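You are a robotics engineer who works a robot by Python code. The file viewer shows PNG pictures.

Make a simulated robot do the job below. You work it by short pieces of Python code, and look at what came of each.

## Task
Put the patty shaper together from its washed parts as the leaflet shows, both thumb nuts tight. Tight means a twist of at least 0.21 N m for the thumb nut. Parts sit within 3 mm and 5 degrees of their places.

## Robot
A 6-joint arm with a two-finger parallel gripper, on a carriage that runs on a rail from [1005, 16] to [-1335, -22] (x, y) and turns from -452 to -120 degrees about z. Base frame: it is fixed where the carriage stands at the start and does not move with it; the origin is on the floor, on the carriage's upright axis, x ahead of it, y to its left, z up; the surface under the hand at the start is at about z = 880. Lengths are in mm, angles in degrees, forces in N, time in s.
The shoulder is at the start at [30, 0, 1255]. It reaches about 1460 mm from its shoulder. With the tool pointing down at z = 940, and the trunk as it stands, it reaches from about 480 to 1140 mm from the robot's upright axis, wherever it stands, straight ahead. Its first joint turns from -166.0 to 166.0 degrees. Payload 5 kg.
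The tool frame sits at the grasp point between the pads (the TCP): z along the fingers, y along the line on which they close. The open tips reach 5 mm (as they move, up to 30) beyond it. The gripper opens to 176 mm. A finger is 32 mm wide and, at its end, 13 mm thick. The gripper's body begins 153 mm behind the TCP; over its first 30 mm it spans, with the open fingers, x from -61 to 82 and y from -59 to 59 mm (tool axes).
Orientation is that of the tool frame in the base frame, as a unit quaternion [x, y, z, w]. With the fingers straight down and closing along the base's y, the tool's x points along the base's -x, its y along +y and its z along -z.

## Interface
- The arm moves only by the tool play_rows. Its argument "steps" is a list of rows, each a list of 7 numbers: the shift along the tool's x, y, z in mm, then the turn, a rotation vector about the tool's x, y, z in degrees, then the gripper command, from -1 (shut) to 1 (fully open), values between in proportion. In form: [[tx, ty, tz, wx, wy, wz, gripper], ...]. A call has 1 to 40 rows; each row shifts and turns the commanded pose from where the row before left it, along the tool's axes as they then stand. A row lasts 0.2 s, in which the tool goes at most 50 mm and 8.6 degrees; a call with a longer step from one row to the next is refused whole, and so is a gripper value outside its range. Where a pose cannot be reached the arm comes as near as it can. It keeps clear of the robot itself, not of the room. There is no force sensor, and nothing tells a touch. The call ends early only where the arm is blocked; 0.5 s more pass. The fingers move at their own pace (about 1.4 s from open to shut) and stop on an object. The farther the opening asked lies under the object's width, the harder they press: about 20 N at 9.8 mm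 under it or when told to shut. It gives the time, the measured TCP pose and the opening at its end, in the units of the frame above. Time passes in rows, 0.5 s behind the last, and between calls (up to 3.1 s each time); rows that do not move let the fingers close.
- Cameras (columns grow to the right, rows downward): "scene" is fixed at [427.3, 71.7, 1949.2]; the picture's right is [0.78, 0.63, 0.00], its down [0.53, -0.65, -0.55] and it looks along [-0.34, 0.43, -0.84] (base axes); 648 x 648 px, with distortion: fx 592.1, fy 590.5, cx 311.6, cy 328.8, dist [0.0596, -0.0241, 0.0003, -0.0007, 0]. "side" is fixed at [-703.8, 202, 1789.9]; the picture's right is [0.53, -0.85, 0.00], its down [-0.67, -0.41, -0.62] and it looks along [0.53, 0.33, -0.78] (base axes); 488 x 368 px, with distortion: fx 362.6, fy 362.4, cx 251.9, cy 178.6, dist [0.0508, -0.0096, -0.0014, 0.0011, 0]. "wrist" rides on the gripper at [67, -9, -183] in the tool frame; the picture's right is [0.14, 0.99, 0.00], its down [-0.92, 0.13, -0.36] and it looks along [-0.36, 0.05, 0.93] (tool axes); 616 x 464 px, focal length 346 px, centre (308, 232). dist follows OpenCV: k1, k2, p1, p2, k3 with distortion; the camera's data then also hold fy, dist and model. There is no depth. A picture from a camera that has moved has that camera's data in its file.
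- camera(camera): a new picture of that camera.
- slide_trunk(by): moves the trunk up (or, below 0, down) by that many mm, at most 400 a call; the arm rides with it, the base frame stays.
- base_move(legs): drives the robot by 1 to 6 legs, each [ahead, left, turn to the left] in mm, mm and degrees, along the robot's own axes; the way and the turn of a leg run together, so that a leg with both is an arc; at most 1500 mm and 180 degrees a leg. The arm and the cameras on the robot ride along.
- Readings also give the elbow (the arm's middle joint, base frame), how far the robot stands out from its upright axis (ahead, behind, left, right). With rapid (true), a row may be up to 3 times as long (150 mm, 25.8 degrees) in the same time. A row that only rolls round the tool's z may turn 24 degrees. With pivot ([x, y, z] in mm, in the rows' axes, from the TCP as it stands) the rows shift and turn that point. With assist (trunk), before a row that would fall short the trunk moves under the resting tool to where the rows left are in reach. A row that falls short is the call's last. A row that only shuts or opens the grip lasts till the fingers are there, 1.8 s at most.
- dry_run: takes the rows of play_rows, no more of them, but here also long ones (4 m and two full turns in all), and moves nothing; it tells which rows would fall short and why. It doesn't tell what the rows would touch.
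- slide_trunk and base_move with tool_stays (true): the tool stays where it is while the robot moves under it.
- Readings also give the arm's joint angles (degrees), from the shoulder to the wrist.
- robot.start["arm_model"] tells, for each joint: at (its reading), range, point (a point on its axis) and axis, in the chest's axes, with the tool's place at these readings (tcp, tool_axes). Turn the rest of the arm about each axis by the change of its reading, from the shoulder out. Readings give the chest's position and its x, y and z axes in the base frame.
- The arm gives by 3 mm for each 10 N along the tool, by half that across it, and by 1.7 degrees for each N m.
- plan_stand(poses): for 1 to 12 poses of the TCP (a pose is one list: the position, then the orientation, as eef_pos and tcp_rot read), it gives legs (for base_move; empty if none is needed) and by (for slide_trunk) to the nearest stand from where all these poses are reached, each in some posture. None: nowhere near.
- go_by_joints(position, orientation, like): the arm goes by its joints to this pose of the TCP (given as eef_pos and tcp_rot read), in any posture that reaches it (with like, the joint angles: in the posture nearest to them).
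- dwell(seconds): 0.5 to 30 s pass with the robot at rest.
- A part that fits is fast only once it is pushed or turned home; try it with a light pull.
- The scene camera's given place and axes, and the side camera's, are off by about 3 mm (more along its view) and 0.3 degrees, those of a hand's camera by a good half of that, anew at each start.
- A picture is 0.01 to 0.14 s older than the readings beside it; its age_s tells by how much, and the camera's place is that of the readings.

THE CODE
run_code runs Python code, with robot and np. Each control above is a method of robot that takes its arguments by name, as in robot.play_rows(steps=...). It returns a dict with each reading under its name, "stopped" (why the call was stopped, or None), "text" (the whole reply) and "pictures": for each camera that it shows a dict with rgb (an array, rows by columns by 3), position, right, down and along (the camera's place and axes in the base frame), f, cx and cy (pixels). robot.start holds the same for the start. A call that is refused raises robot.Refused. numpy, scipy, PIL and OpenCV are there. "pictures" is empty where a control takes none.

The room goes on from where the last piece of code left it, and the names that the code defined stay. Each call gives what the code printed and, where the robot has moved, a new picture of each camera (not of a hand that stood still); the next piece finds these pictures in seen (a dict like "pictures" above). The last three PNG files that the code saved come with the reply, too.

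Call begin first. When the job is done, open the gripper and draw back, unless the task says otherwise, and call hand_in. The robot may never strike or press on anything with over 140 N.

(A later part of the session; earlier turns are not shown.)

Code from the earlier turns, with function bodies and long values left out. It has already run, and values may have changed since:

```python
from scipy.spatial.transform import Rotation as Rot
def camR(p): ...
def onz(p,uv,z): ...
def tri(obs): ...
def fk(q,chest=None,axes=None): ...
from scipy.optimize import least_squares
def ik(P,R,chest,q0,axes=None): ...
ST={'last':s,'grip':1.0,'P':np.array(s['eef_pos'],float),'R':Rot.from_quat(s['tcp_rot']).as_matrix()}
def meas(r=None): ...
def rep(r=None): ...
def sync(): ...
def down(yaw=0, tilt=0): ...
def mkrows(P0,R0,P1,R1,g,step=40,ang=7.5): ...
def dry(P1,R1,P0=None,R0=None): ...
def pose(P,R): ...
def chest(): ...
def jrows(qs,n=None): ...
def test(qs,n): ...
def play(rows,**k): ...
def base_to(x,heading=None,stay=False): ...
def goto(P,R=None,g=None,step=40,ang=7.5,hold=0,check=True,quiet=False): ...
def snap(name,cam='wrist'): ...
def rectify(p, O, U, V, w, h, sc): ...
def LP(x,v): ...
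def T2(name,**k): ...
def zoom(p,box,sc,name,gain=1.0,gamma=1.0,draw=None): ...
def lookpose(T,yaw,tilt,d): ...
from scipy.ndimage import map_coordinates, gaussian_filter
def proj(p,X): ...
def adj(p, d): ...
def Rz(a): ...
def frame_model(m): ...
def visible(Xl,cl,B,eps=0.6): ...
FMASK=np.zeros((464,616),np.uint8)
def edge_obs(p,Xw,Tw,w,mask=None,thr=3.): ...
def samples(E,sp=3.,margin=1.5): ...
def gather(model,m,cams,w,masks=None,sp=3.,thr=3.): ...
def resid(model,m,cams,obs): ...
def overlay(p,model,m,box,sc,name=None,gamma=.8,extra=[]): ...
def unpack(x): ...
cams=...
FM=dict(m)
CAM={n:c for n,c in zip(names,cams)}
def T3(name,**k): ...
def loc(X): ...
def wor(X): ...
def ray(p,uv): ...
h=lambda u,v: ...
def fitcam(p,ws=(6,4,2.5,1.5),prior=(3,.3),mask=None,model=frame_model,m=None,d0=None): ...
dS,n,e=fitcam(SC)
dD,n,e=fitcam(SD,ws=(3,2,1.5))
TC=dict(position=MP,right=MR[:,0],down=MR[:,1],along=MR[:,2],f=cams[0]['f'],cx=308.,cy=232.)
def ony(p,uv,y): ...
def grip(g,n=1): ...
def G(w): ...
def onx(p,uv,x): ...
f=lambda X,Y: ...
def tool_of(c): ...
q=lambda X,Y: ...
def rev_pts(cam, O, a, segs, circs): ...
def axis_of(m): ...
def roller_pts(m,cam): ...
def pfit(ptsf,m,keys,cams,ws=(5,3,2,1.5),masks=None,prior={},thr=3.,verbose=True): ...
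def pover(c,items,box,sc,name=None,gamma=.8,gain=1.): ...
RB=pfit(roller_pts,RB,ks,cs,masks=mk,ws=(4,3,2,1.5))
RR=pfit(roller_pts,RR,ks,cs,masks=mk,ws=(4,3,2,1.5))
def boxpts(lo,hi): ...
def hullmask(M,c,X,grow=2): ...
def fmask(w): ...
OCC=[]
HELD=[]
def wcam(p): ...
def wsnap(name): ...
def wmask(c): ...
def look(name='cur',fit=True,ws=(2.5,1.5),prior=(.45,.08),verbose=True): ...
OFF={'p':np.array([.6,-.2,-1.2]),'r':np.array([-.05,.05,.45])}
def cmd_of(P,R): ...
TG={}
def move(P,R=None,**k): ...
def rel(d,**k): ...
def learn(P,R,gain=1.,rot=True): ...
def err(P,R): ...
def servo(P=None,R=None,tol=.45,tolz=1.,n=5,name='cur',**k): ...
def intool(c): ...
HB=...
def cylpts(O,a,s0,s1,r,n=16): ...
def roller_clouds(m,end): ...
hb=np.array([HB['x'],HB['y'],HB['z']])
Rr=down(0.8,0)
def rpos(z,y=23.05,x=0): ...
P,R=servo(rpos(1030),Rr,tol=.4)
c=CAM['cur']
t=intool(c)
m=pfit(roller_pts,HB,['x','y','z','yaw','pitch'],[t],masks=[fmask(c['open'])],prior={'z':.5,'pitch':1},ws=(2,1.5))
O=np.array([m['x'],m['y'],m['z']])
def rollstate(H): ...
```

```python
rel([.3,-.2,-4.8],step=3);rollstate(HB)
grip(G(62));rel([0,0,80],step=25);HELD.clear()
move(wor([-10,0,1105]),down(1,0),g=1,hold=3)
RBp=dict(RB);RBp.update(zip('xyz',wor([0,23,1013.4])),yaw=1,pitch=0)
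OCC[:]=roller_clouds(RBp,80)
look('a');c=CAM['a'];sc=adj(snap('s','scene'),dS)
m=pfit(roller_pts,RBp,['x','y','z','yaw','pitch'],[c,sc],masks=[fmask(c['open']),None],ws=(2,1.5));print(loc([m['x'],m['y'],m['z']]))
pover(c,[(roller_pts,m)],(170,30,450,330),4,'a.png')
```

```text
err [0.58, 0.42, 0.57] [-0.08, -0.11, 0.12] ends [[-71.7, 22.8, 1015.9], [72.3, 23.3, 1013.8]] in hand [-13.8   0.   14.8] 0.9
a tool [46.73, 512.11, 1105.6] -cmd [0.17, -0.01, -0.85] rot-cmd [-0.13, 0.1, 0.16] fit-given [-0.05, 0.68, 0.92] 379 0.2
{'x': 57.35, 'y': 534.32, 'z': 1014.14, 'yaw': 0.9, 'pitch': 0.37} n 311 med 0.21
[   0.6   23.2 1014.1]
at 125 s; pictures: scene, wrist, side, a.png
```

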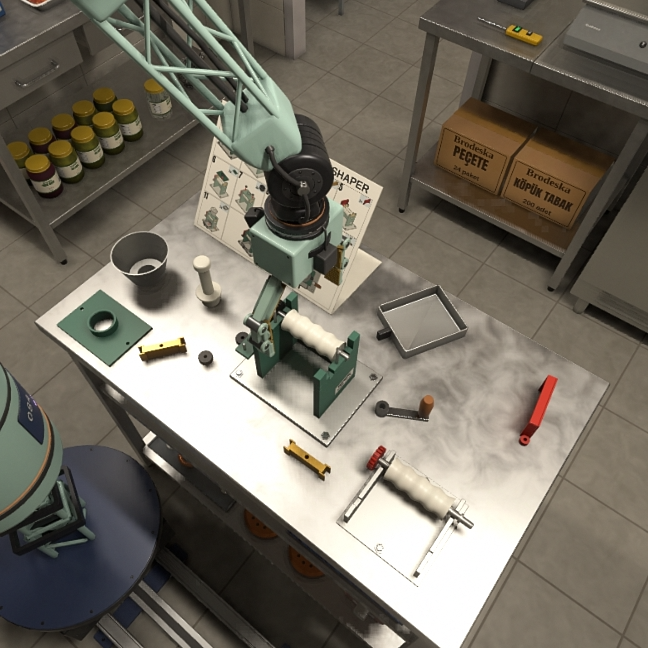

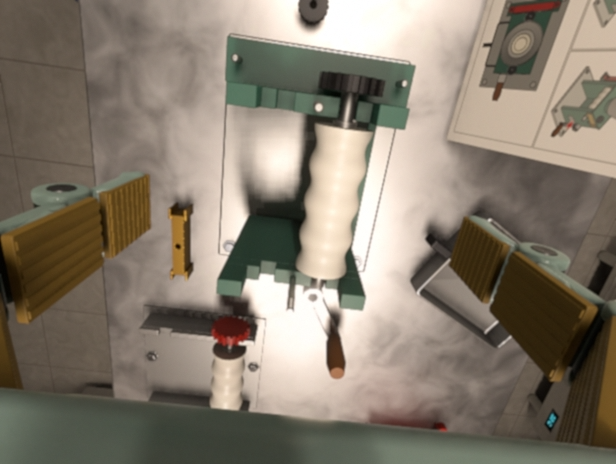

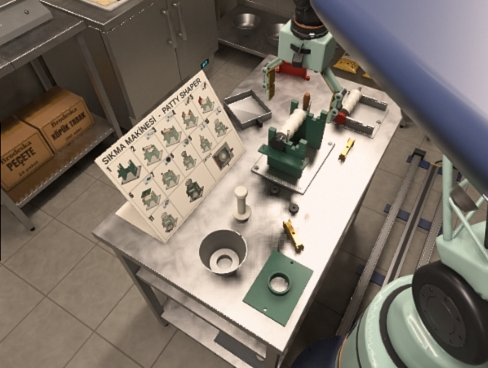

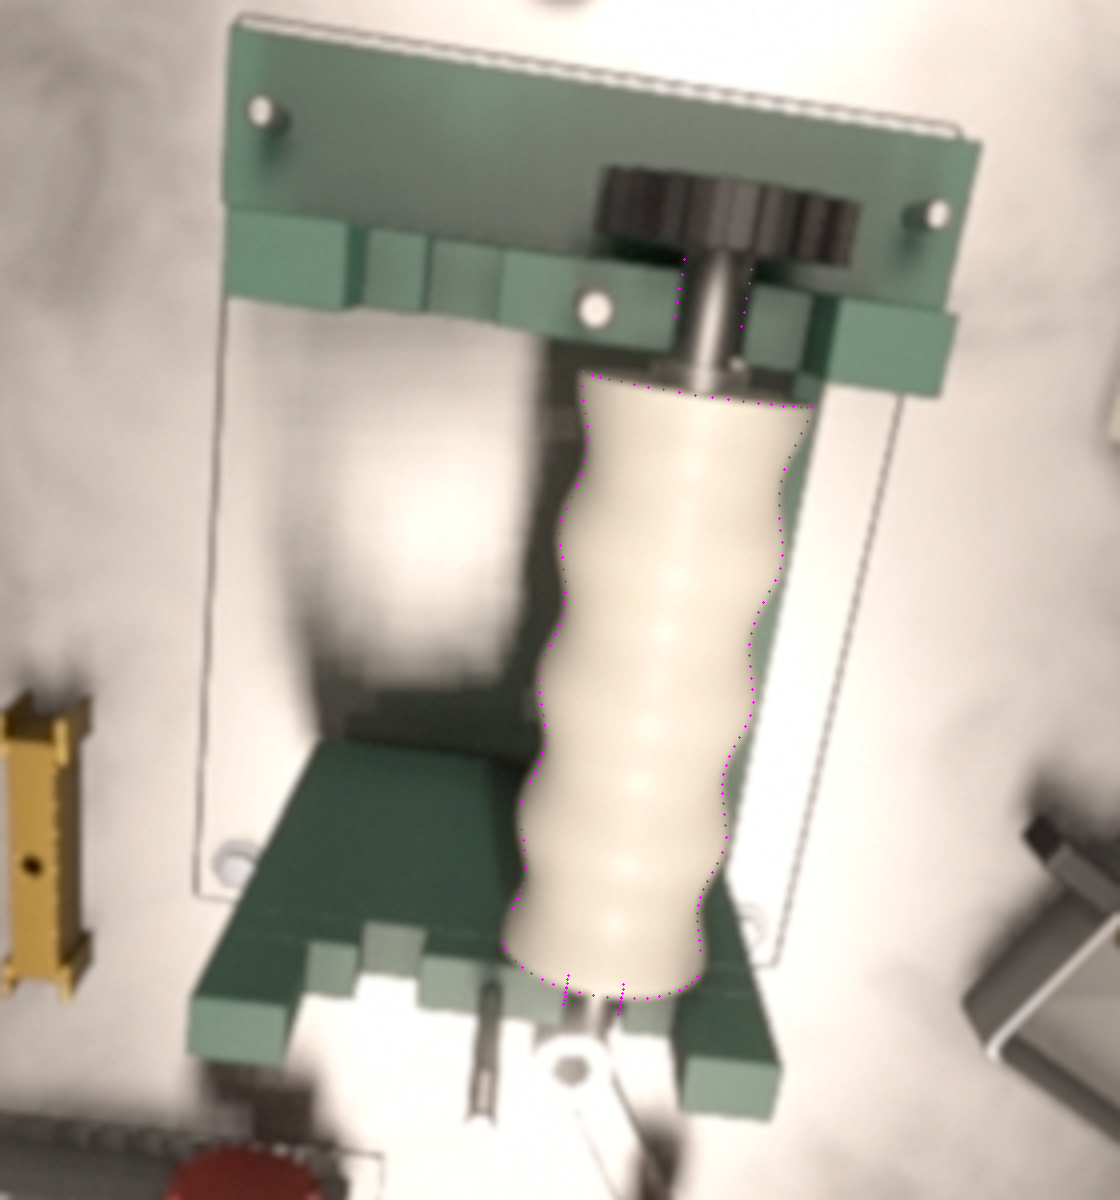

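```python
def Rx(a): return Rot.from_euler('x',a,degrees=True).as_matrix()
Rt=Rz(1)@Rx(52)@down(0)
def ikb(P,R,bx,hd=66,dz=0,q0=None):
    c=np.array([bx,bx*.0162,1255+dz]);A=Rz(hd).T.tolist()
    if q0 is None: q0=[10,30,0,110,0,40,40]
    q,e=ik(np.array(P,float),R,c,q0,A);return q,round(e,1)
for bx in(-373,-450,-520):
    q=None
    for a in(0,20,35,52):
        q,e=ikb([42,473,1025],Rz(1)@Rx(a)@down(0),bx,q0=q)
    print(bx,q,e,ikb([347,449,937],down(1),bx))
```

```text
-373 [ 41.1  42.7   0.  145.7 119.4  55.8 -99.3] 0.0 (array([34.9, 50.2,  0. , 96. ,  0. , 33.8, 30.1]), np.float64(0.0))
-450 [ 44.5  42.9   0.  137.1 110.4  52.  -89.9] 0.0 (array([37.3, 54.3,  0. , 85.1,  0. , 40.6, 27.6]), np.float64(0.0))
-520 [ 46.9  44.    0.  128.9 102.5  50.1 -81.2] 0.0 (array([39.3, 58.8,  0. , 73.6,  0. , 47.7, 25.7]), np.float64(0.0))
at 125 s; pictures: none, as the robot has not moved
```

```python
def relocate(poses,apply=True):
    ts=[];rs=[]
    for P,R in poses:
        move(P,R,hold=1)
        c=wsnap('rl');P0,R0=tool_of(c)
        d,n,e=fitcam(c,ws=(6,4,2.5,1.5),prior=(3,.4),mask=wmask(c));c2=adj(c,d);P1,R1=tool_of(c2);CAM['rl']=c2
        dr=Rot.from_matrix(R1@R0.T);C0=np.array([57,511,1030.]);t=P1-(dr.apply(P0-C0)+C0)
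        ts.append(t);rs.append(dr.as_rotvec(degrees=True));learn(P1,R1)
        print('reloc t',np.round(t,2).tolist(),'r',np.round(rs[-1],2).tolist(),n,round(e,2),'OFF',OFF['p'],np.round(OFF['r'],2).tolist())
    return np.mean(ts,0),np.mean(rs,0)
def base(x,h=None):
    base_to(x,h);OFF['p']=np.zeros(3);OFF['r']=np.zeros(3);TG['P'],TG['R']=ST['P'].copy(),ST['R'].copy()
rel([60,0,40])
base(-470)
print(relocate([(wor([-10,0,1125]),down(1)),(wor([10,-10,1120]),down(20)),(wor([0,-20,1130]),down(50))]))
```

```text
['robot x, y, heading: [-470.1, -5.6, 66.0]', 'chest position: [-470.3, -7.8, 1254.7]']
t 127.5 pos [   7.2  508.8 1144.6] cmd [   7.2  508.8 1144.6] drot [0.0, 0.0, 0.0] open 176.0 q [19.3, 27.3, 0.0, 113.0, -0.3, 39.6, 45.8] stop None
reloc t [-0.53, -0.37, -0.4] r [0.01, 0.15, 0.02] 352 0.13 OFF [ 0.5 -0.1  0.4] [-0.05, -0.01, -0.07]
reloc t [0.46, -0.14, -0.57] r [-0.04, -0.01, -0.02] 356 0.1 OFF [ 0.2 -0.1  0.8] [0.04, 0.19, 0.31]
reloc t [0.53, 0.37, 0.58] r [-0.16, 0.0, 0.08] 341 0.12 OFF [-0.1  0.1  0.7] [0.1, -0.14, 0.12]
(array([ 0.2, -0. , -0.1]), array([-0.1,  0. ,  0. ]))
at 131 s; pictures: scene, wrist, side
```

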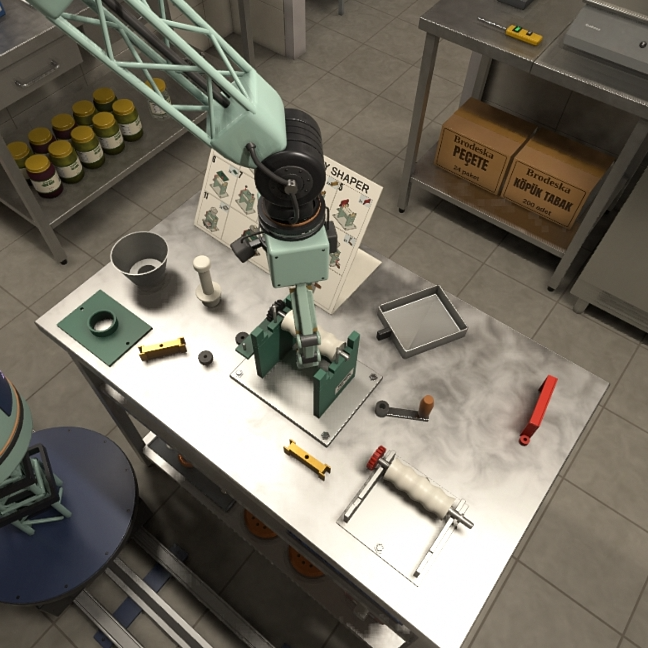

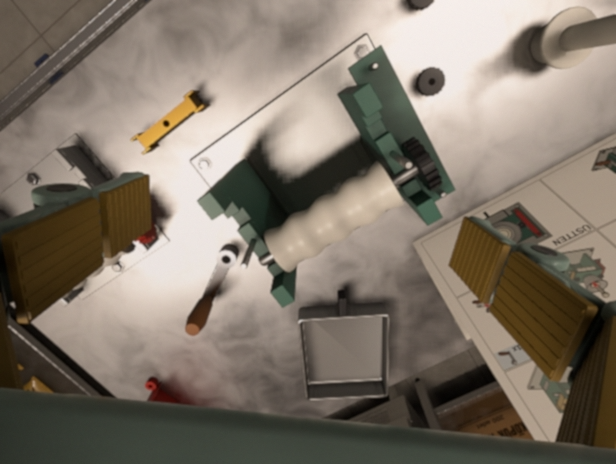

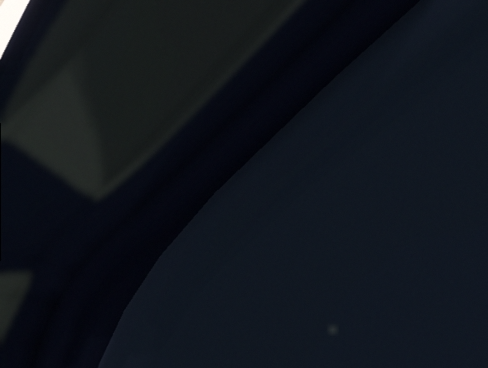

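```python
def base(x,h=None,stay=False):
    base_to(x,h,stay);OFF['p']=np.zeros(3);OFF['r']=np.zeros(3);TG['P'],TG['R']=ST['P'].copy(),ST['R'].copy()
base(-470.3,112,True)
relocate([(wor([10,-10,1120]),down(10))])
move([220,449,1110],down(1.1),g=G(62))
move([348.0,448.8,1000],down(1.1,0),hold=1)
move([348.0,448.8,945],step=20,hold=1)
def roller_in_tool(H,**k):
    c=wsnap('a');t=intool(c);P,R=tool_of(c)
    m=pfit(roller_pts,H,['x','y','z','yaw','pitch'],[t],masks=[fmask(c['open'])],**k);return m,t,P,R
c=wsnap('b');print(err(*tool_of(c)))
m=pfit(roller_pts,RR,['x','y','z','yaw'],[c],masks=[fmask(c['open'])],prior={'z':.5},ws=(3,2,1.5))
print(tool_of(c)[1].T@(np.array([m['x'],m['y'],m['z']])-tool_of(c)[0]))
```

```text
['robot x, y, heading: [-470.8, -8.9, 112.3]', 'chest position: [-470.8, -7.5, 1255.1]']
t 138.0 pos [  51.6  494.5 1129.3] cmd [  51.6  494.5 1129.3] drot [0.0, 0.0, 0.0] open 176.0 q [70.8, 30.9, 0.0, 108.2, -0.2, 40.9, -8.3] stop None
reloc t [1.44, -1.25, 0.36] r [0.02, -0.01, -0.05] 372 0.11 OFF [2.1 0.1 0.3] [-0.18, 0.03, -0.39]
(array([-1.9,  0.2,  0.5]), array([ 0.3, -0.1, -0. ]))
{'x': 361.69, 'y': 450.14, 'z': 919.96, 'yaw': 1.0} n 135 med 0.25
[-15.6   0.7  25.6]
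at 144 s; pictures: scene, wrist, side
```

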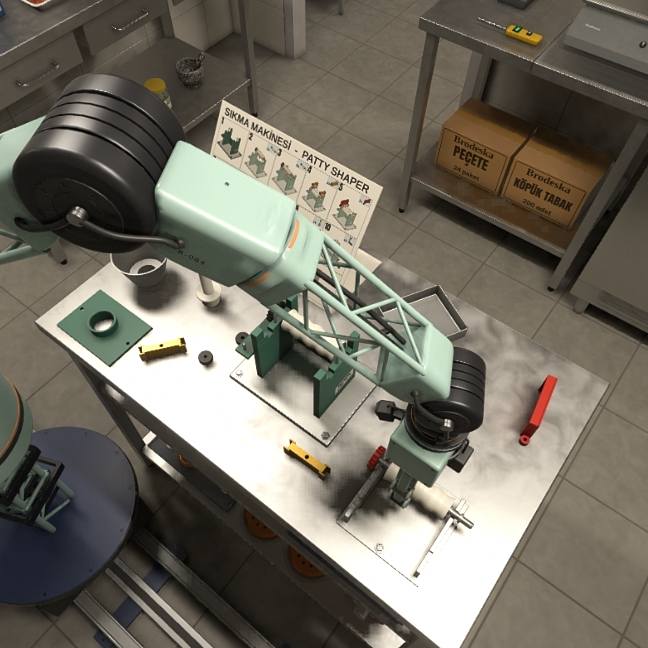

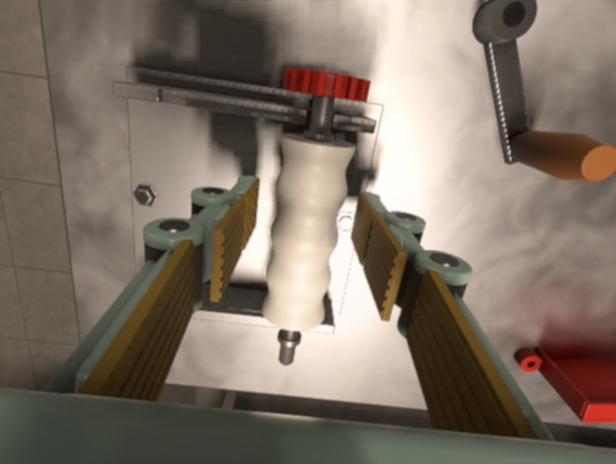

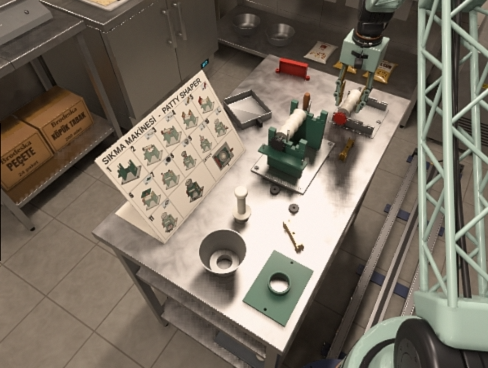

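```python
rel([1.3,.6,-6],step=6,hold=1)
print(grip(-1))
rel([0,0,25],step=10);rel([0,0,60],step=25,hold=1)
HR,t,P,R=roller_in_tool(dict(RR,x=-14.3,y=0,z=19.6,yaw=180,pitch=0),prior={'z':1,'pitch':2},ws=(4,3,2,1.5))
move([300,430,1135],down(1))
Rt=Rz(1)@Rx(52)@down(0)
move([200,450,1135],Rt,ang=5,hold=2)
HR,t,P,R=roller_in_tool(HR,prior={'z':1,'pitch':2},ws=(3,2,1.5));rep()
pover(t,[(roller_pts,HR)],(130,0,490,400),3,'a.png')
```

```text
43.1
{'x': -14.04, 'y': -0.23, 'z': 19.45, 'yaw': 179.93, 'pitch': 0.92} n 108 med 0.16
{'x': -13.85, 'y': 0.22, 'z': 19.12, 'yaw': 179.81, 'pitch': 1.0} n 96 med 0.21
t 151.8 pos [ 199.4  451.9 1133.8] cmd [ 197.9  449.9 1134.7] drot [-0.23, 0.1, 0.04] open 43.1 q [98.8, 38.9, 0.0, 112.4, 79.1, 51.7, -53.2] stop None
at 152 s; pictures: scene, wrist, side, a.png
```

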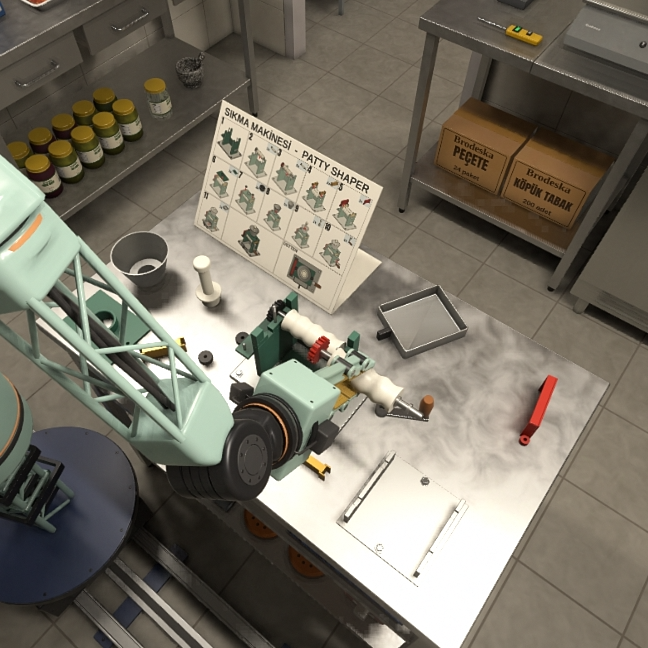

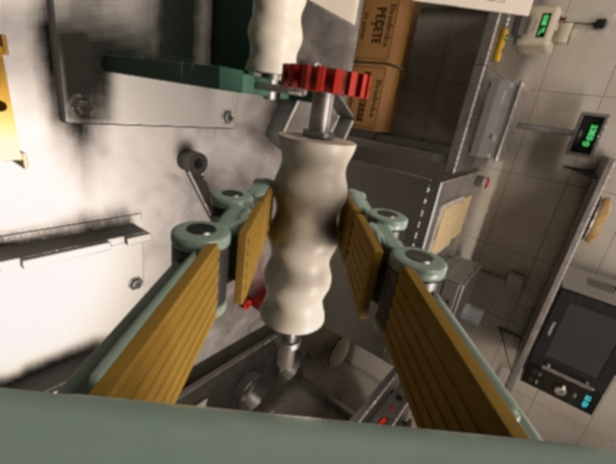

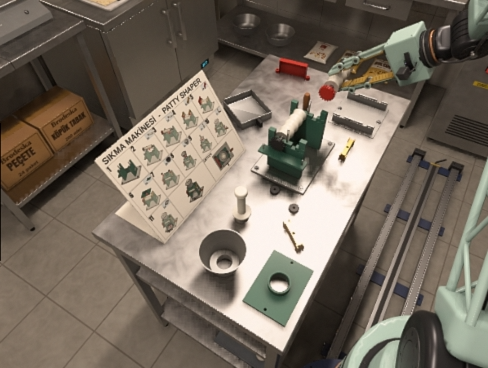

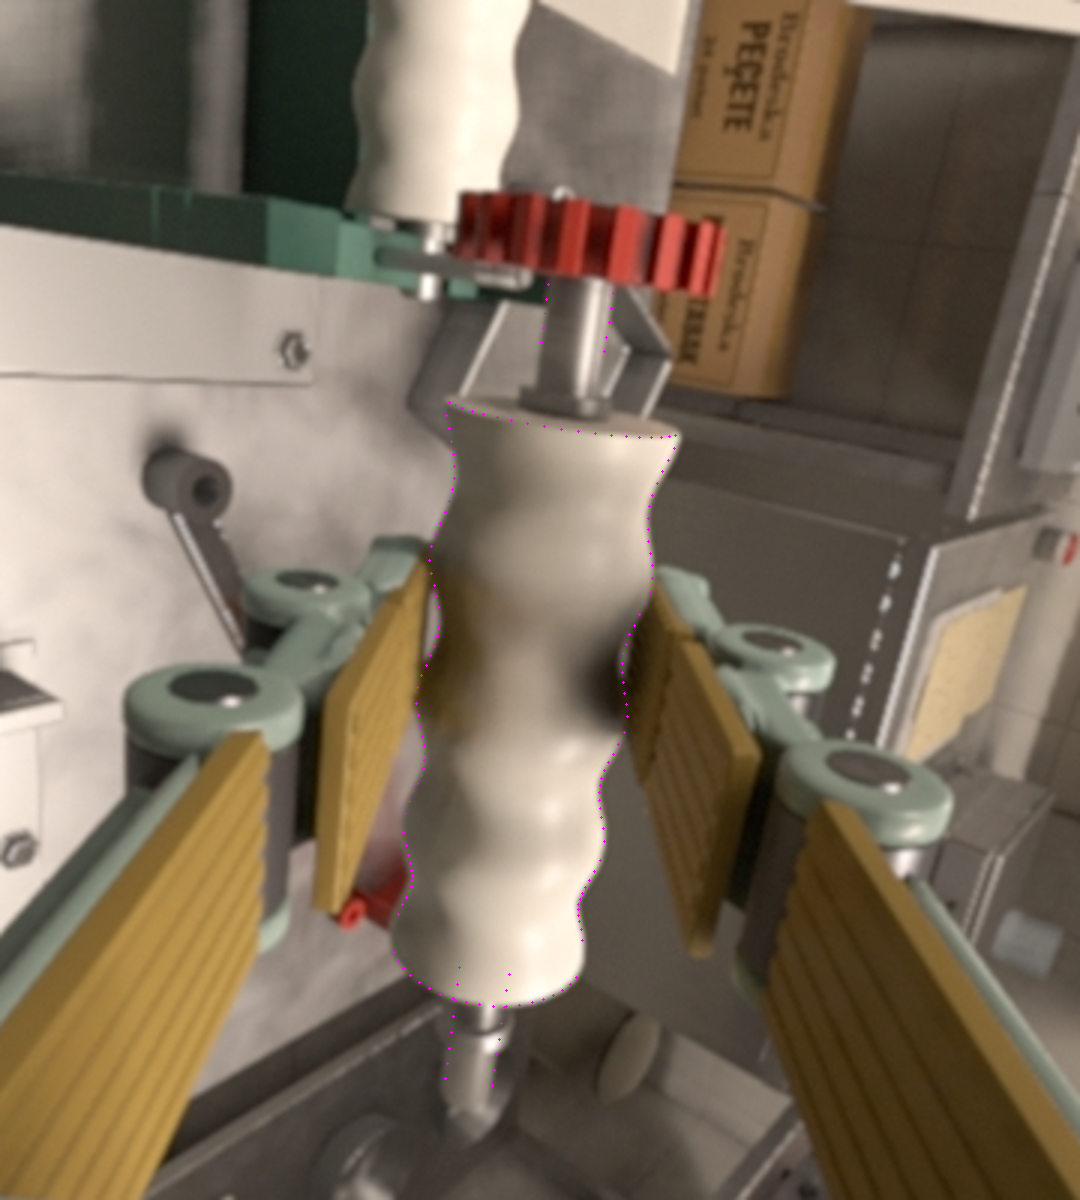

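```python
def hand_clouds(w):
    tip=np.interp(w,[0,50,80,120,176],[27,29,28,21,5]);L=[]
    for sg in(-1,1):
        for lo,hi in [((-15,w/2,tip-42),(17.5,w/2+13,tip)),((-20,w/2-1,tip-118),(21,w/2+31,tip-36)),((-16,w*.3+8,-153),(18,w/2+34,tip-110))]:
            X=boxpts(lo,hi);X[:,1]*=sg;L.append(X)
    L+=[boxpts((-62,-60,-260),(62,60,-150)),boxpts((40,-35,-225),(100,20,-165)),boxpts((-75,-75,-420),(75,75,-250))]
    return L
def fixmask(c,P,R,w,extra=[]):
    M=np.zeros(c['rgb'].shape[:2],np.uint8)
    for X in hand_clouds(w): hullmask(M,c,X@R.T+P,1)
    for X in extra: hullmask(M,c,X,1)
    return M
def fixed():
    return adj(snap('s','scene'),dS),adj(snap('d','side'),dD)
def h2w(H,P,R):
    O=P+R@np.array([H['x'],H['y'],H['z']]);a=R@axis_of(H)
    return dict(H,x=O[0],y=O[1],z=O[2],yaw=np.degrees(np.arctan2(a[1],a[0])),pitch=np.degrees(np.arcsin(a[2])))
def w2h(m,P,R): return h2w(m,-R.T@P,R.T)
def roller3(H,show=False):
    P,R=look(verbose=False);c=CAM['cur'];sc,sd=fixed();w=c['open']
    m=pfit(roller_pts,h2w(H,P,R),['x','y','z','yaw','pitch'],[c,sc,sd],masks=[fmask(w),fixmask(sc,P,R,w),fixmask(sd,P,R,w)],prior={'x':1,'y':1,'z':1,'pitch':1,'yaw':1},ws=(2,1.5,1.2),verbose=False)
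    O=np.array([m['x'],m['y'],m['z']]);H2=w2h(m,P,R)
    print('err',*[np.round(e,2).tolist() for e in err(P,R)],'ends',[np.round(loc(O+s_*axis_of(m)),1).tolist() for s_ in(-72,72)],'hand',{k:round(float(H2[k]),2) for k in('x','y','z','yaw','pitch')})
    if show:
        pover(sc,[(roller_pts,m)],(230,270,400,420),7,'a.png');pover(sd,[(roller_pts,m)],(245,70,365,190),8,'b.png');overlay(c,frame_model,FM,(100,0,450,380),3,'c.png')
    return H2,P,R
HELD[:]=roller_clouds(HR,106)
def held_target(H,Ol,tilt):
    R=Rz(FM['yaw'])@Rx(tilt)@down(0);a=R@axis_of(H);ax=Rz(FM['yaw'])[:,0]
    R=Rot.from_rotvec(np.cross(a,ax)).as_matrix()@R
    return wor(Ol)-R@np.array([H['x'],H['y'],H['z']]),R
P,R=held_target(HR,[0,-23.05,1115],52);move(P,R)
servo(*held_target(HR,[0,-23.05,1080],52),tol=1,n=2,ws=(4,2.5,1.5))
HR2,P,R=roller3(HR,True)
```

```text
servo err [1.52, 1.19, 0.68] [0.15, -0.13, 0.34]
 servo err [-0.67, -0.75, 0.36] [0.11, -0.12, -0.37]
err [-0.69, -0.69, 0.35] [0.11, -0.13, -0.36] ends [[-72.4, -23.0, 1080.2], [71.6, -24.0, 1080.4]] hand {'x': -13.99, 'y': 0.29, 'z': 19.46, 'yaw': 179.88, 'pitch': 1.01}
at 155 s; pictures: scene, wrist, side, a.png, b.png, c.png
```

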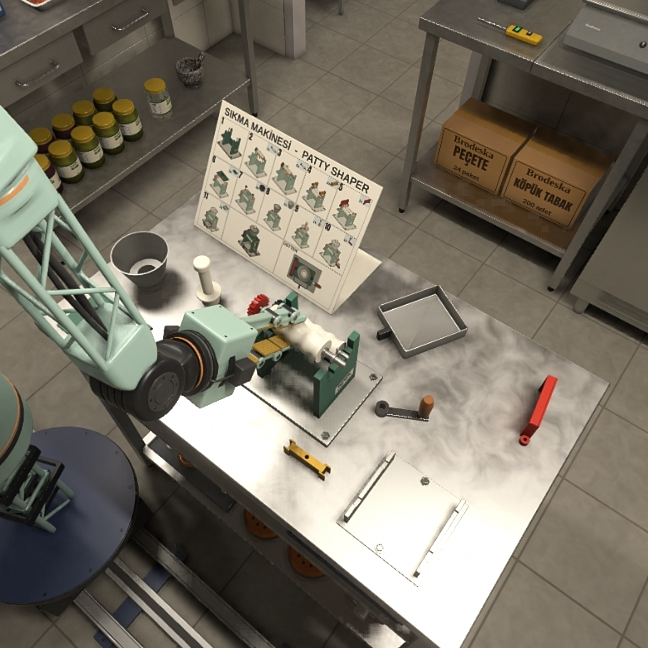

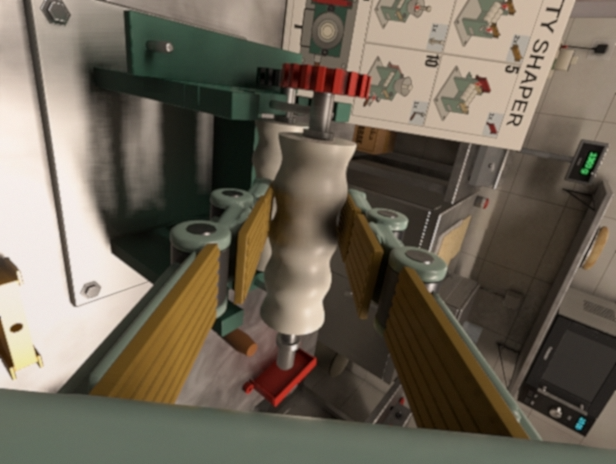

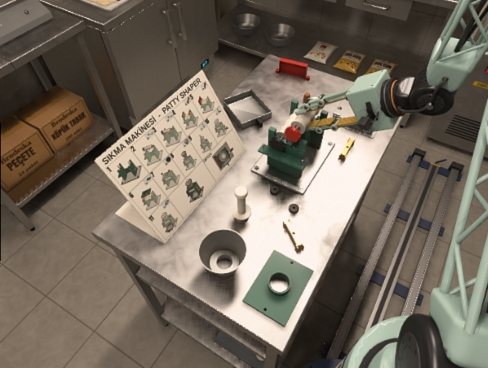

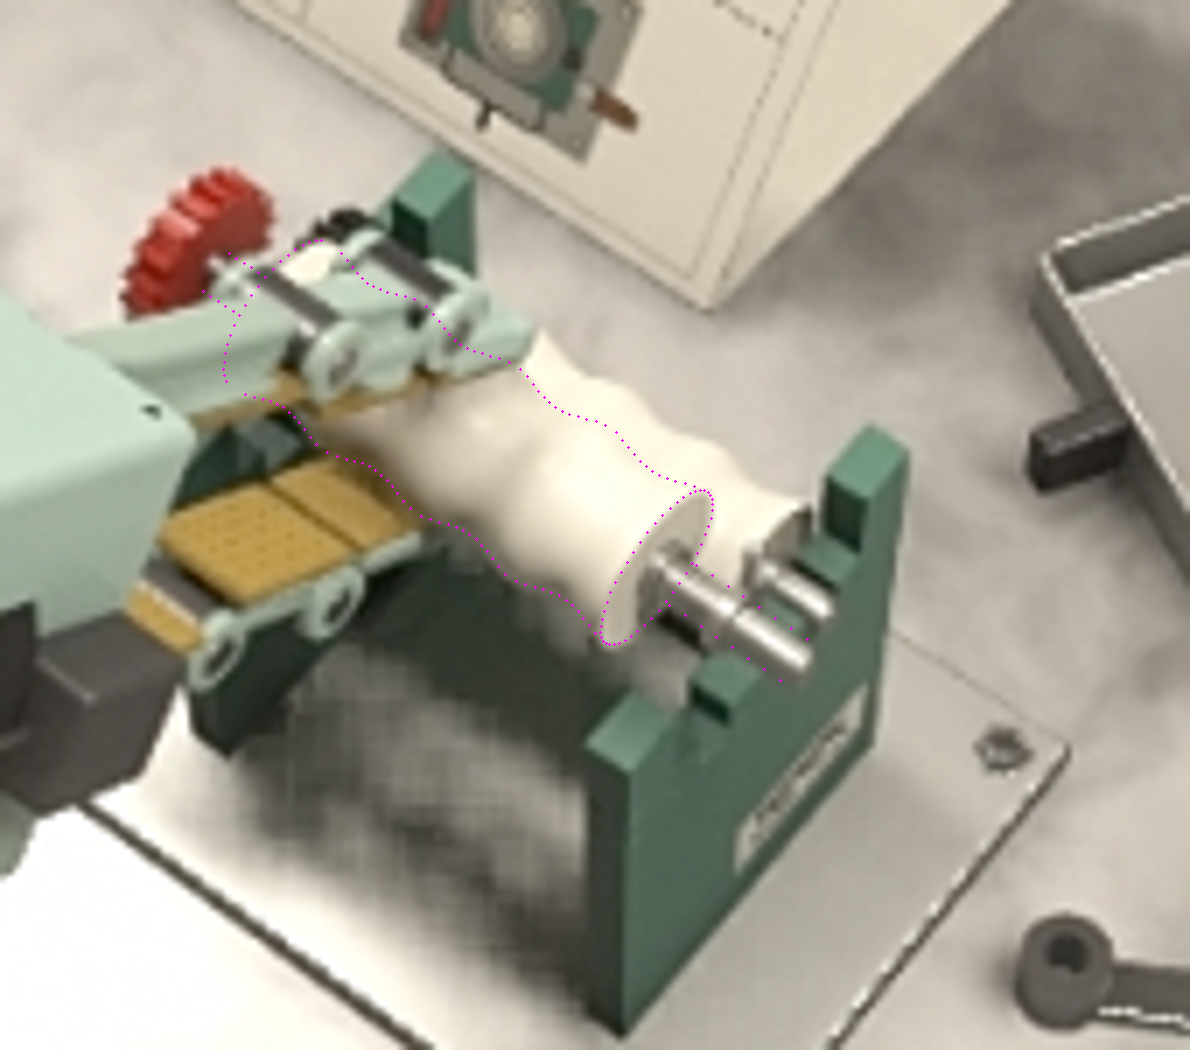

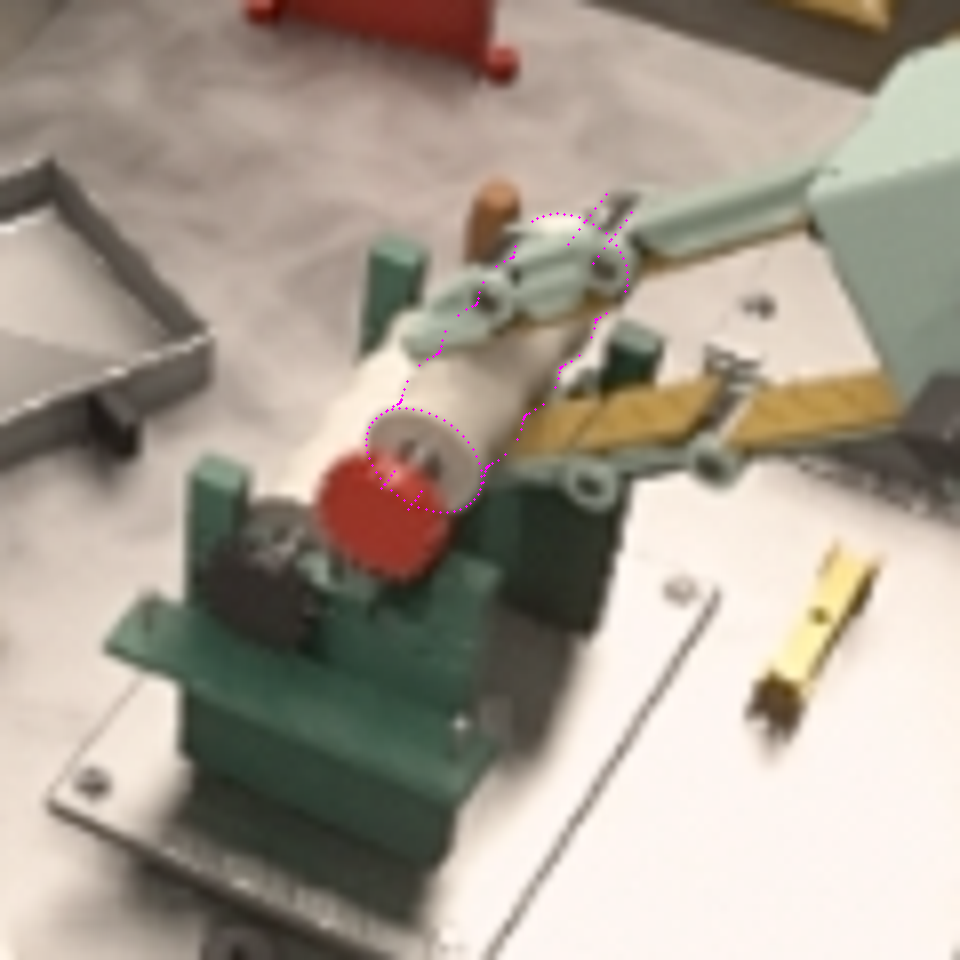

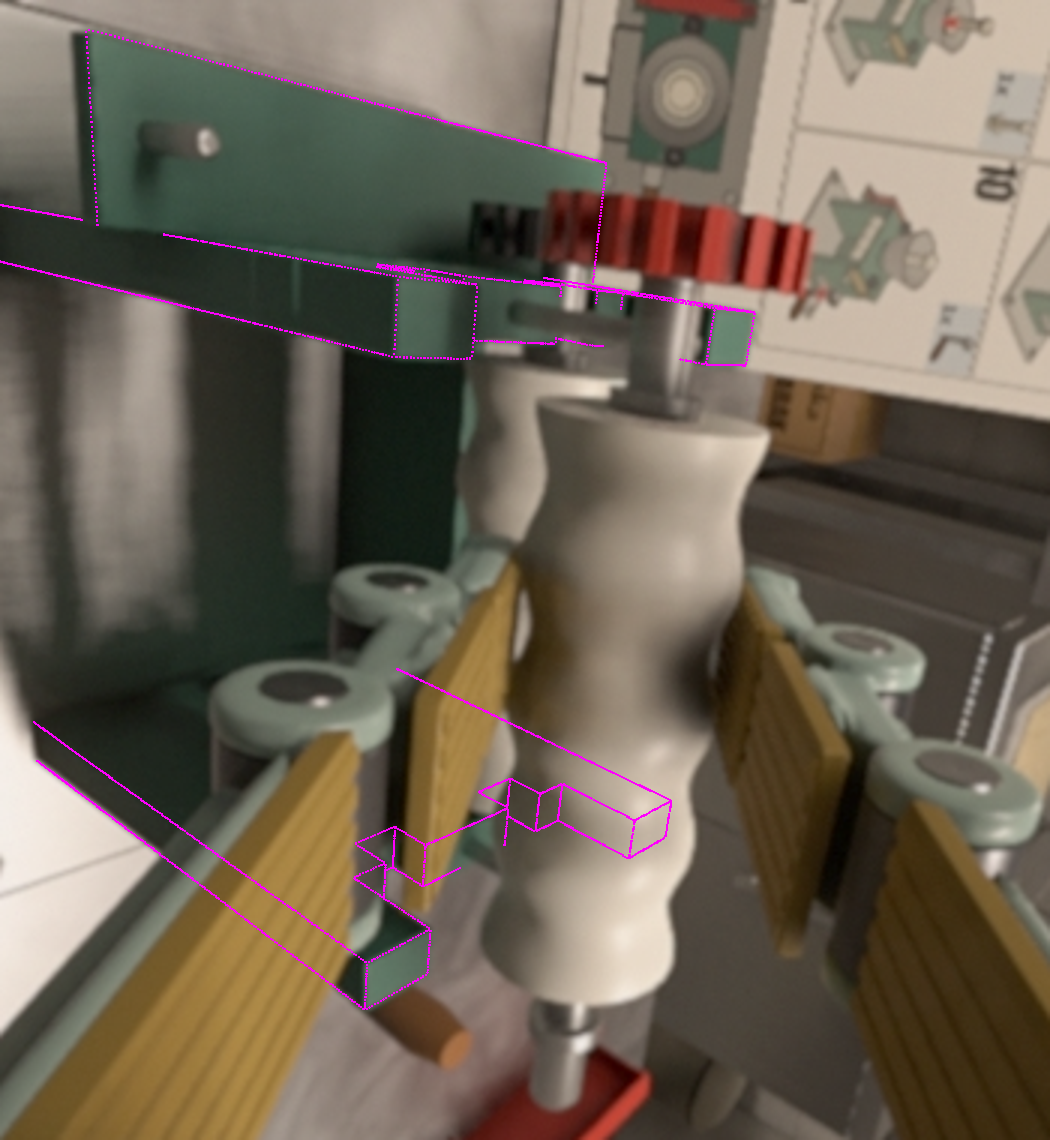

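```python
HR=HR2;HELD[:]=roller_clouds(HR,106)
OCC[:]=roller_clouds(RBp,80)
servo(*held_target(HR,[0,-23.05,1050],52),tol=.7,n=2)
servo(*held_target(HR,[0,-23.05,1037],52),tol=.45,n=4)
roller3(HR)
rel([0,0,-5],step=3);roller3(HR)
rel([0,0,-4],step=3);roller3(HR,True)
```

```text
servo err [-0.5, -0.57, -0.65] [0.26, -0.1, -0.24]
 servo err [0.76, 0.28, -1.04] [0.28, -0.05, -0.14]
 servo err [-0.42, -1.0, -0.1] [-0.19, 0.07, -0.06]
 servo err [-1.17, 0.54, 1.61] [-0.16, 0.06, -0.21]
 servo err [-0.46, -0.41, -0.42] [-0.34, 0.14, 0.44]
err [-0.47, -0.38, -0.43] [-0.34, 0.14, 0.45] ends [[-72.3, -23.2, 1035.2], [71.7, -23.1, 1036.1]] hand {'x': -14.3, 'y': -0.15, 'z': 20.11, 'yaw': 179.75, 'pitch': 0.37}
err [0.64, -1.05, -0.44] [-0.11, 0.09, 0.39] ends [[-71.2, -23.7, 1030.1], [72.8, -23.7, 1031.5]] hand {'x': -14.28, 'y': -0.05, 'z': 20.15, 'yaw': 179.61, 'pitch': 0.33}
err [0.09, 1.5, 1.63] [-0.11, 0.07, 0.34] ends [[-72.4, -23.7, 1030.3], [71.5, -21.8, 1029.1]] hand {'x': -13.54, 'y': -0.39, 'z': 18.37, 'yaw': 179.94, 'pitch': 1.57}
at 159 s; pictures: scene, wrist, side, a.png, b.png, c.png
```

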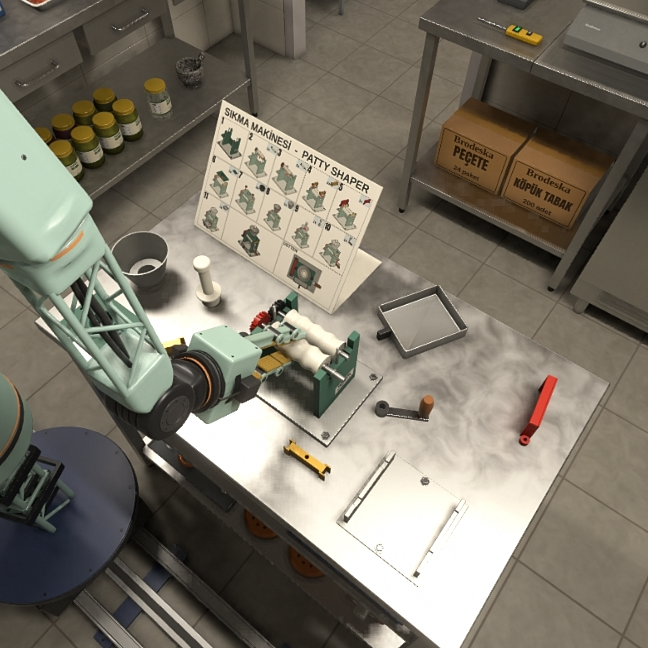

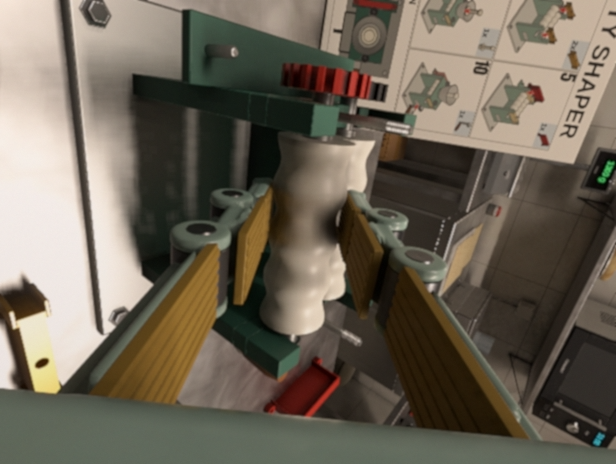

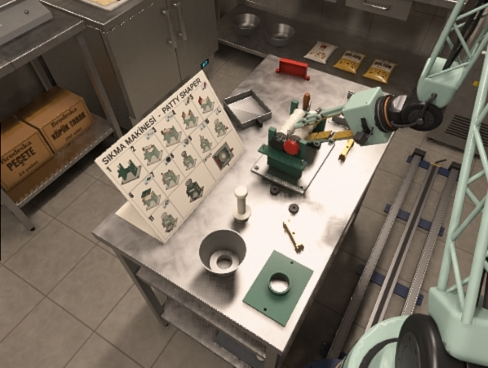

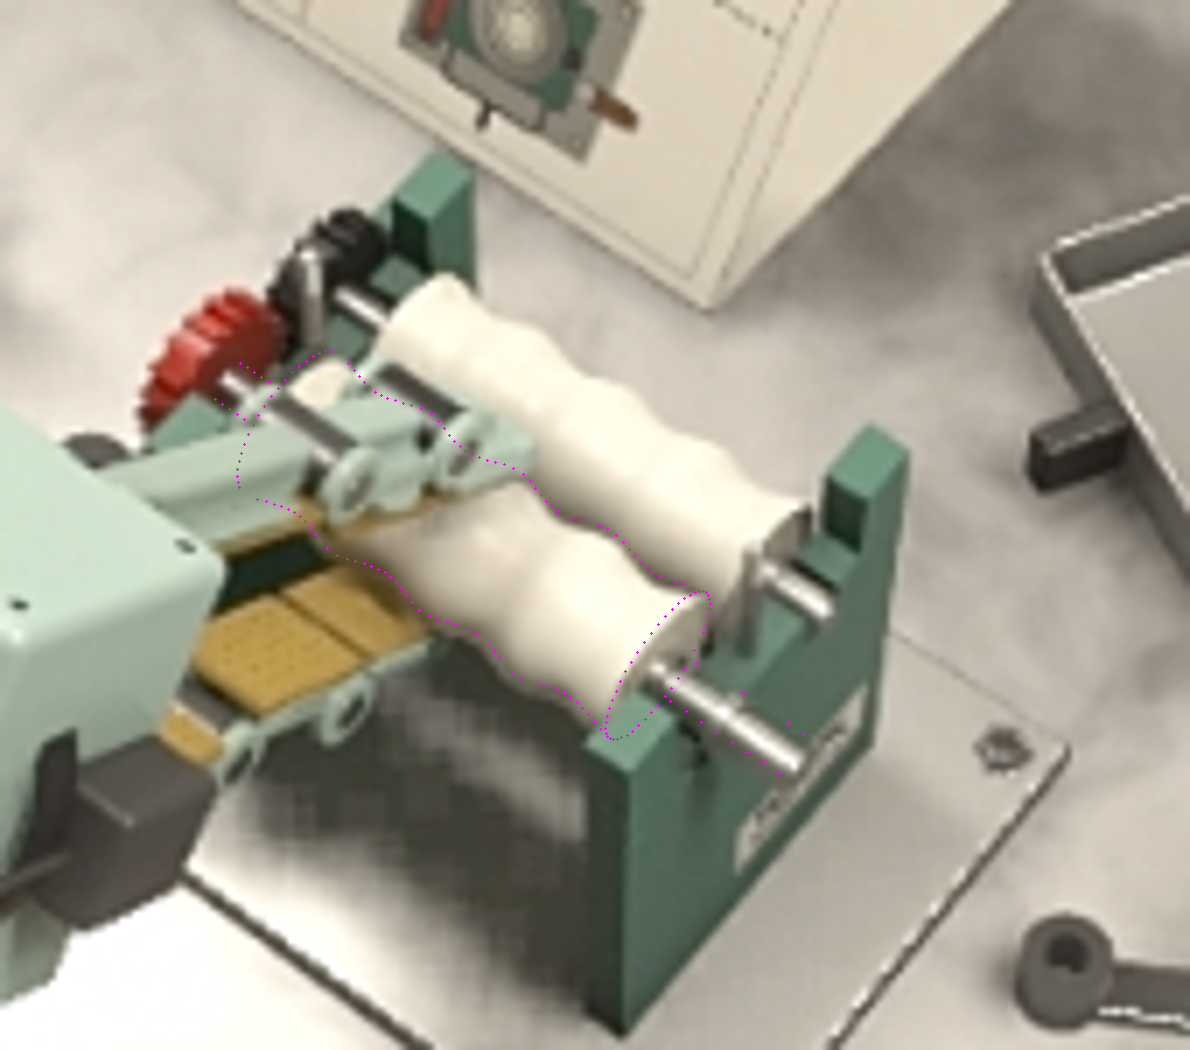

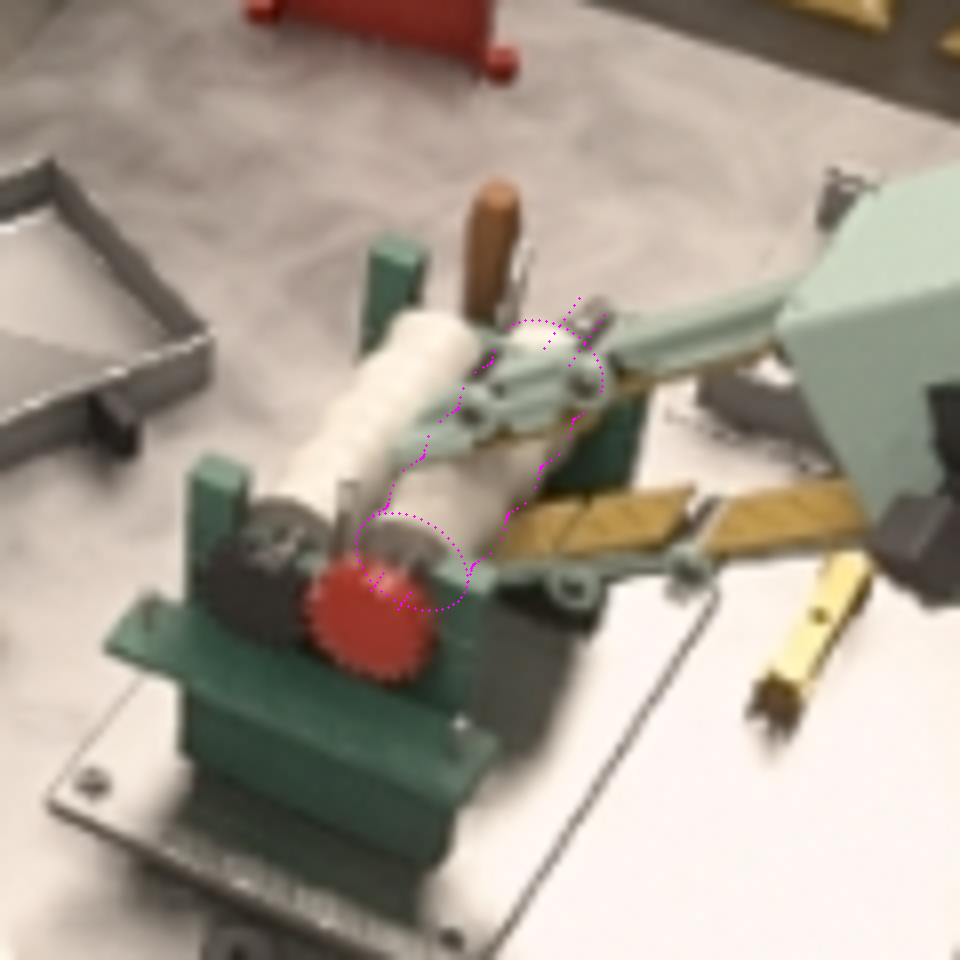

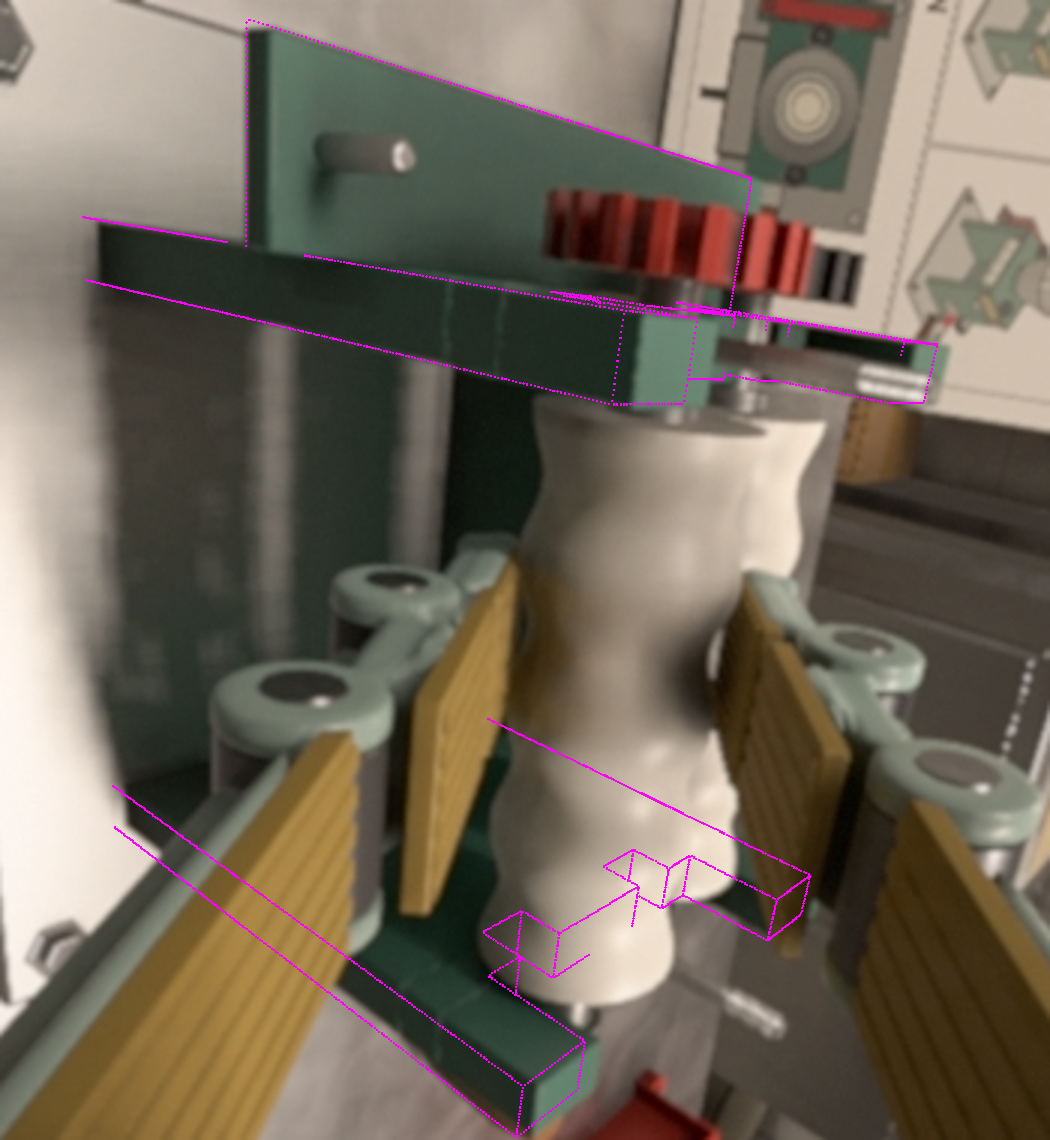

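```python
_fm0=frame_model
def frame_model(m):
    E,B,R,O=_fm0(m);z=m['lz']-m['lt'];lx,ly,xo,xi,yw,z0=m['lx'],m['ly'],m['xo'],m['xi'],m['yw'],m['z0']
    X=[[(lx,-ly,z),(lx,ly,z)],[(lx,-ly,z),(-xo,-ly,z)],[(lx,ly,z),(-xo,ly,z)],[(-xo,-ly,m['lz']),(-xo,-yw,m['lz'])],[(-xo,ly,m['lz']),(-xo,yw,m['lz'])]]
    for sx in(-1,1):
        X+=[[(sx*xo,-yw,z0),(sx*xo,yw,z0)],[(sx*xi,-yw,z0),(sx*xo,-yw,z0)],[(sx*xi,yw,z0),(sx*xo,yw,z0)]]
    return np.vstack([E,np.array(X,float)]),B,R,O
m=dict(FM,lt=5.,z0=889.);ks=['lt','z0','lz','lx','ly']
for w in(3,2,1.5):
    obs=gather(frame_model,m,cams,w,[FMASK]*len(cams))
    x=least_squares(lambda x:np.concatenate(resid(frame_model,dict(m,**dict(zip(ks,x))),cams,obs)),[m[k] for k in ks],loss='cauchy',f_scale=.4).x;m.update(zip(ks,map(float,x)))
print({k:round(m[k],2) for k in ks});FM=m
def coarse(p,X,T,mask,rng=6):
    uv=proj(p,X);t=proj(p,X+T*.2)-uv;t/=np.linalg.norm(t,axis=1)[:,None]+1e-9;n=np.c_[-t[:,1],t[:,0]]
    H,W=p['rgb'].shape[:2];ok=(uv[:,0]>rng+2)&(uv[:,0]<W-rng-2)&(uv[:,1]>rng+2)&(uv[:,1]<H-rng-2)
    if mask is not None:
        ii=np.clip(uv.astype(int),0,[W-1,H-1]);ok&=mask[ii[:,1],ii[:,0]]==0
    uv,n=uv[ok],n[ok];f=gaussian_filter(p['rgb'].astype(np.float32),(.7,.7,0));gy,gx=np.gradient(f,axis=(0,1));best=(-1,0,0)
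    for du in np.arange(-rng,rng+.1,.75):
        for dv in np.arange(-rng,rng+.1,.75):
            i=(uv[:,1]+dv).astype(int);j=(uv[:,0]+du).astype(int)
            g=np.linalg.norm(gx[i,j]*n[:,:1]+gy[i,j]*n[:,1:],axis=1);sc=np.log1p(g/2).mean()*(1-.001*(du*du+dv*dv))
            if sc>best[0]: best=(sc,du,dv)
    return best[1],best[2],np.median((X[ok]-p['position'])@np.array(p['along']))
_fitcam=fitcam
def fitcam(p,ws=(6,4,2.5,1.5),prior=(3,.3),mask=None,model=None,m=None,d0=None):
    model=model or frame_model;m=m or FM
    E,B,R,O=model(m);I,T=samples(E,3);Xl=E[I,0]+(E[I,1]-E[I,0])*T[:,None];Tl=E[I,1]-E[I,0];Tl/=np.linalg.norm(Tl,axis=1)[:,None];v=visible(Xl,R.T@(p['position']-O),B)
    du,dv,Z=coarse(p,Xl[v]@R.T+O,Tl[v]@R.T,mask)
    return _fitcam(p,tuple(w for w in ws if w<=3),prior,mask,model,m,[-du*Z/p['f'],-dv*Z/p['f'],0,0,0,0])
def look(name='cur',fit=True,ws=(2.5,1.5,1.5),prior=(.8,.1),verbose=True):
    c=wsnap(name);P0,R0=tool_of(c)
    if fit:
        d,n,e=fitcam(c,ws=ws,prior=prior,mask=wmask(c));c=adj(c,d);CAM[name]=c
    P,R=tool_of(c);ST['fit']=(np.round(P-P0,2).tolist(),n,round(e,2)) if fit else None
    if verbose: print(name,'tool',np.round(P,2).tolist(),'-cmd',np.round(P-ST['P'],2).tolist(),'rot-cmd',np.round(Rot.from_matrix(R@ST['R'].T).as_rotvec(degrees=True),2).tolist(),ST['fit'])
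    return P,R
H2,P,R=roller3(HR);print(ST['fit']);overlay(CAM['cur'],frame_model,FM,(100,0,450,380),3,'c.png')
```

```text
{'lt': 6.13, 'z0': 890.93, 'lz': 980.23, 'lx': -112.12, 'ly': 75.97}
err [-0.03, -1.17, -0.2] [-0.28, 0.13, 0.37] ends [[-71.8, -23.8, 1026.4], [72.1, -24.0, 1027.4]] hand {'x': -14.31, 'y': -0.17, 'z': 20.18, 'yaw': 179.71, 'pitch': 0.32}
([0.86, -1.97, -1.43], 214, np.float64(0.23))
at 159 s; pictures: c.png
```

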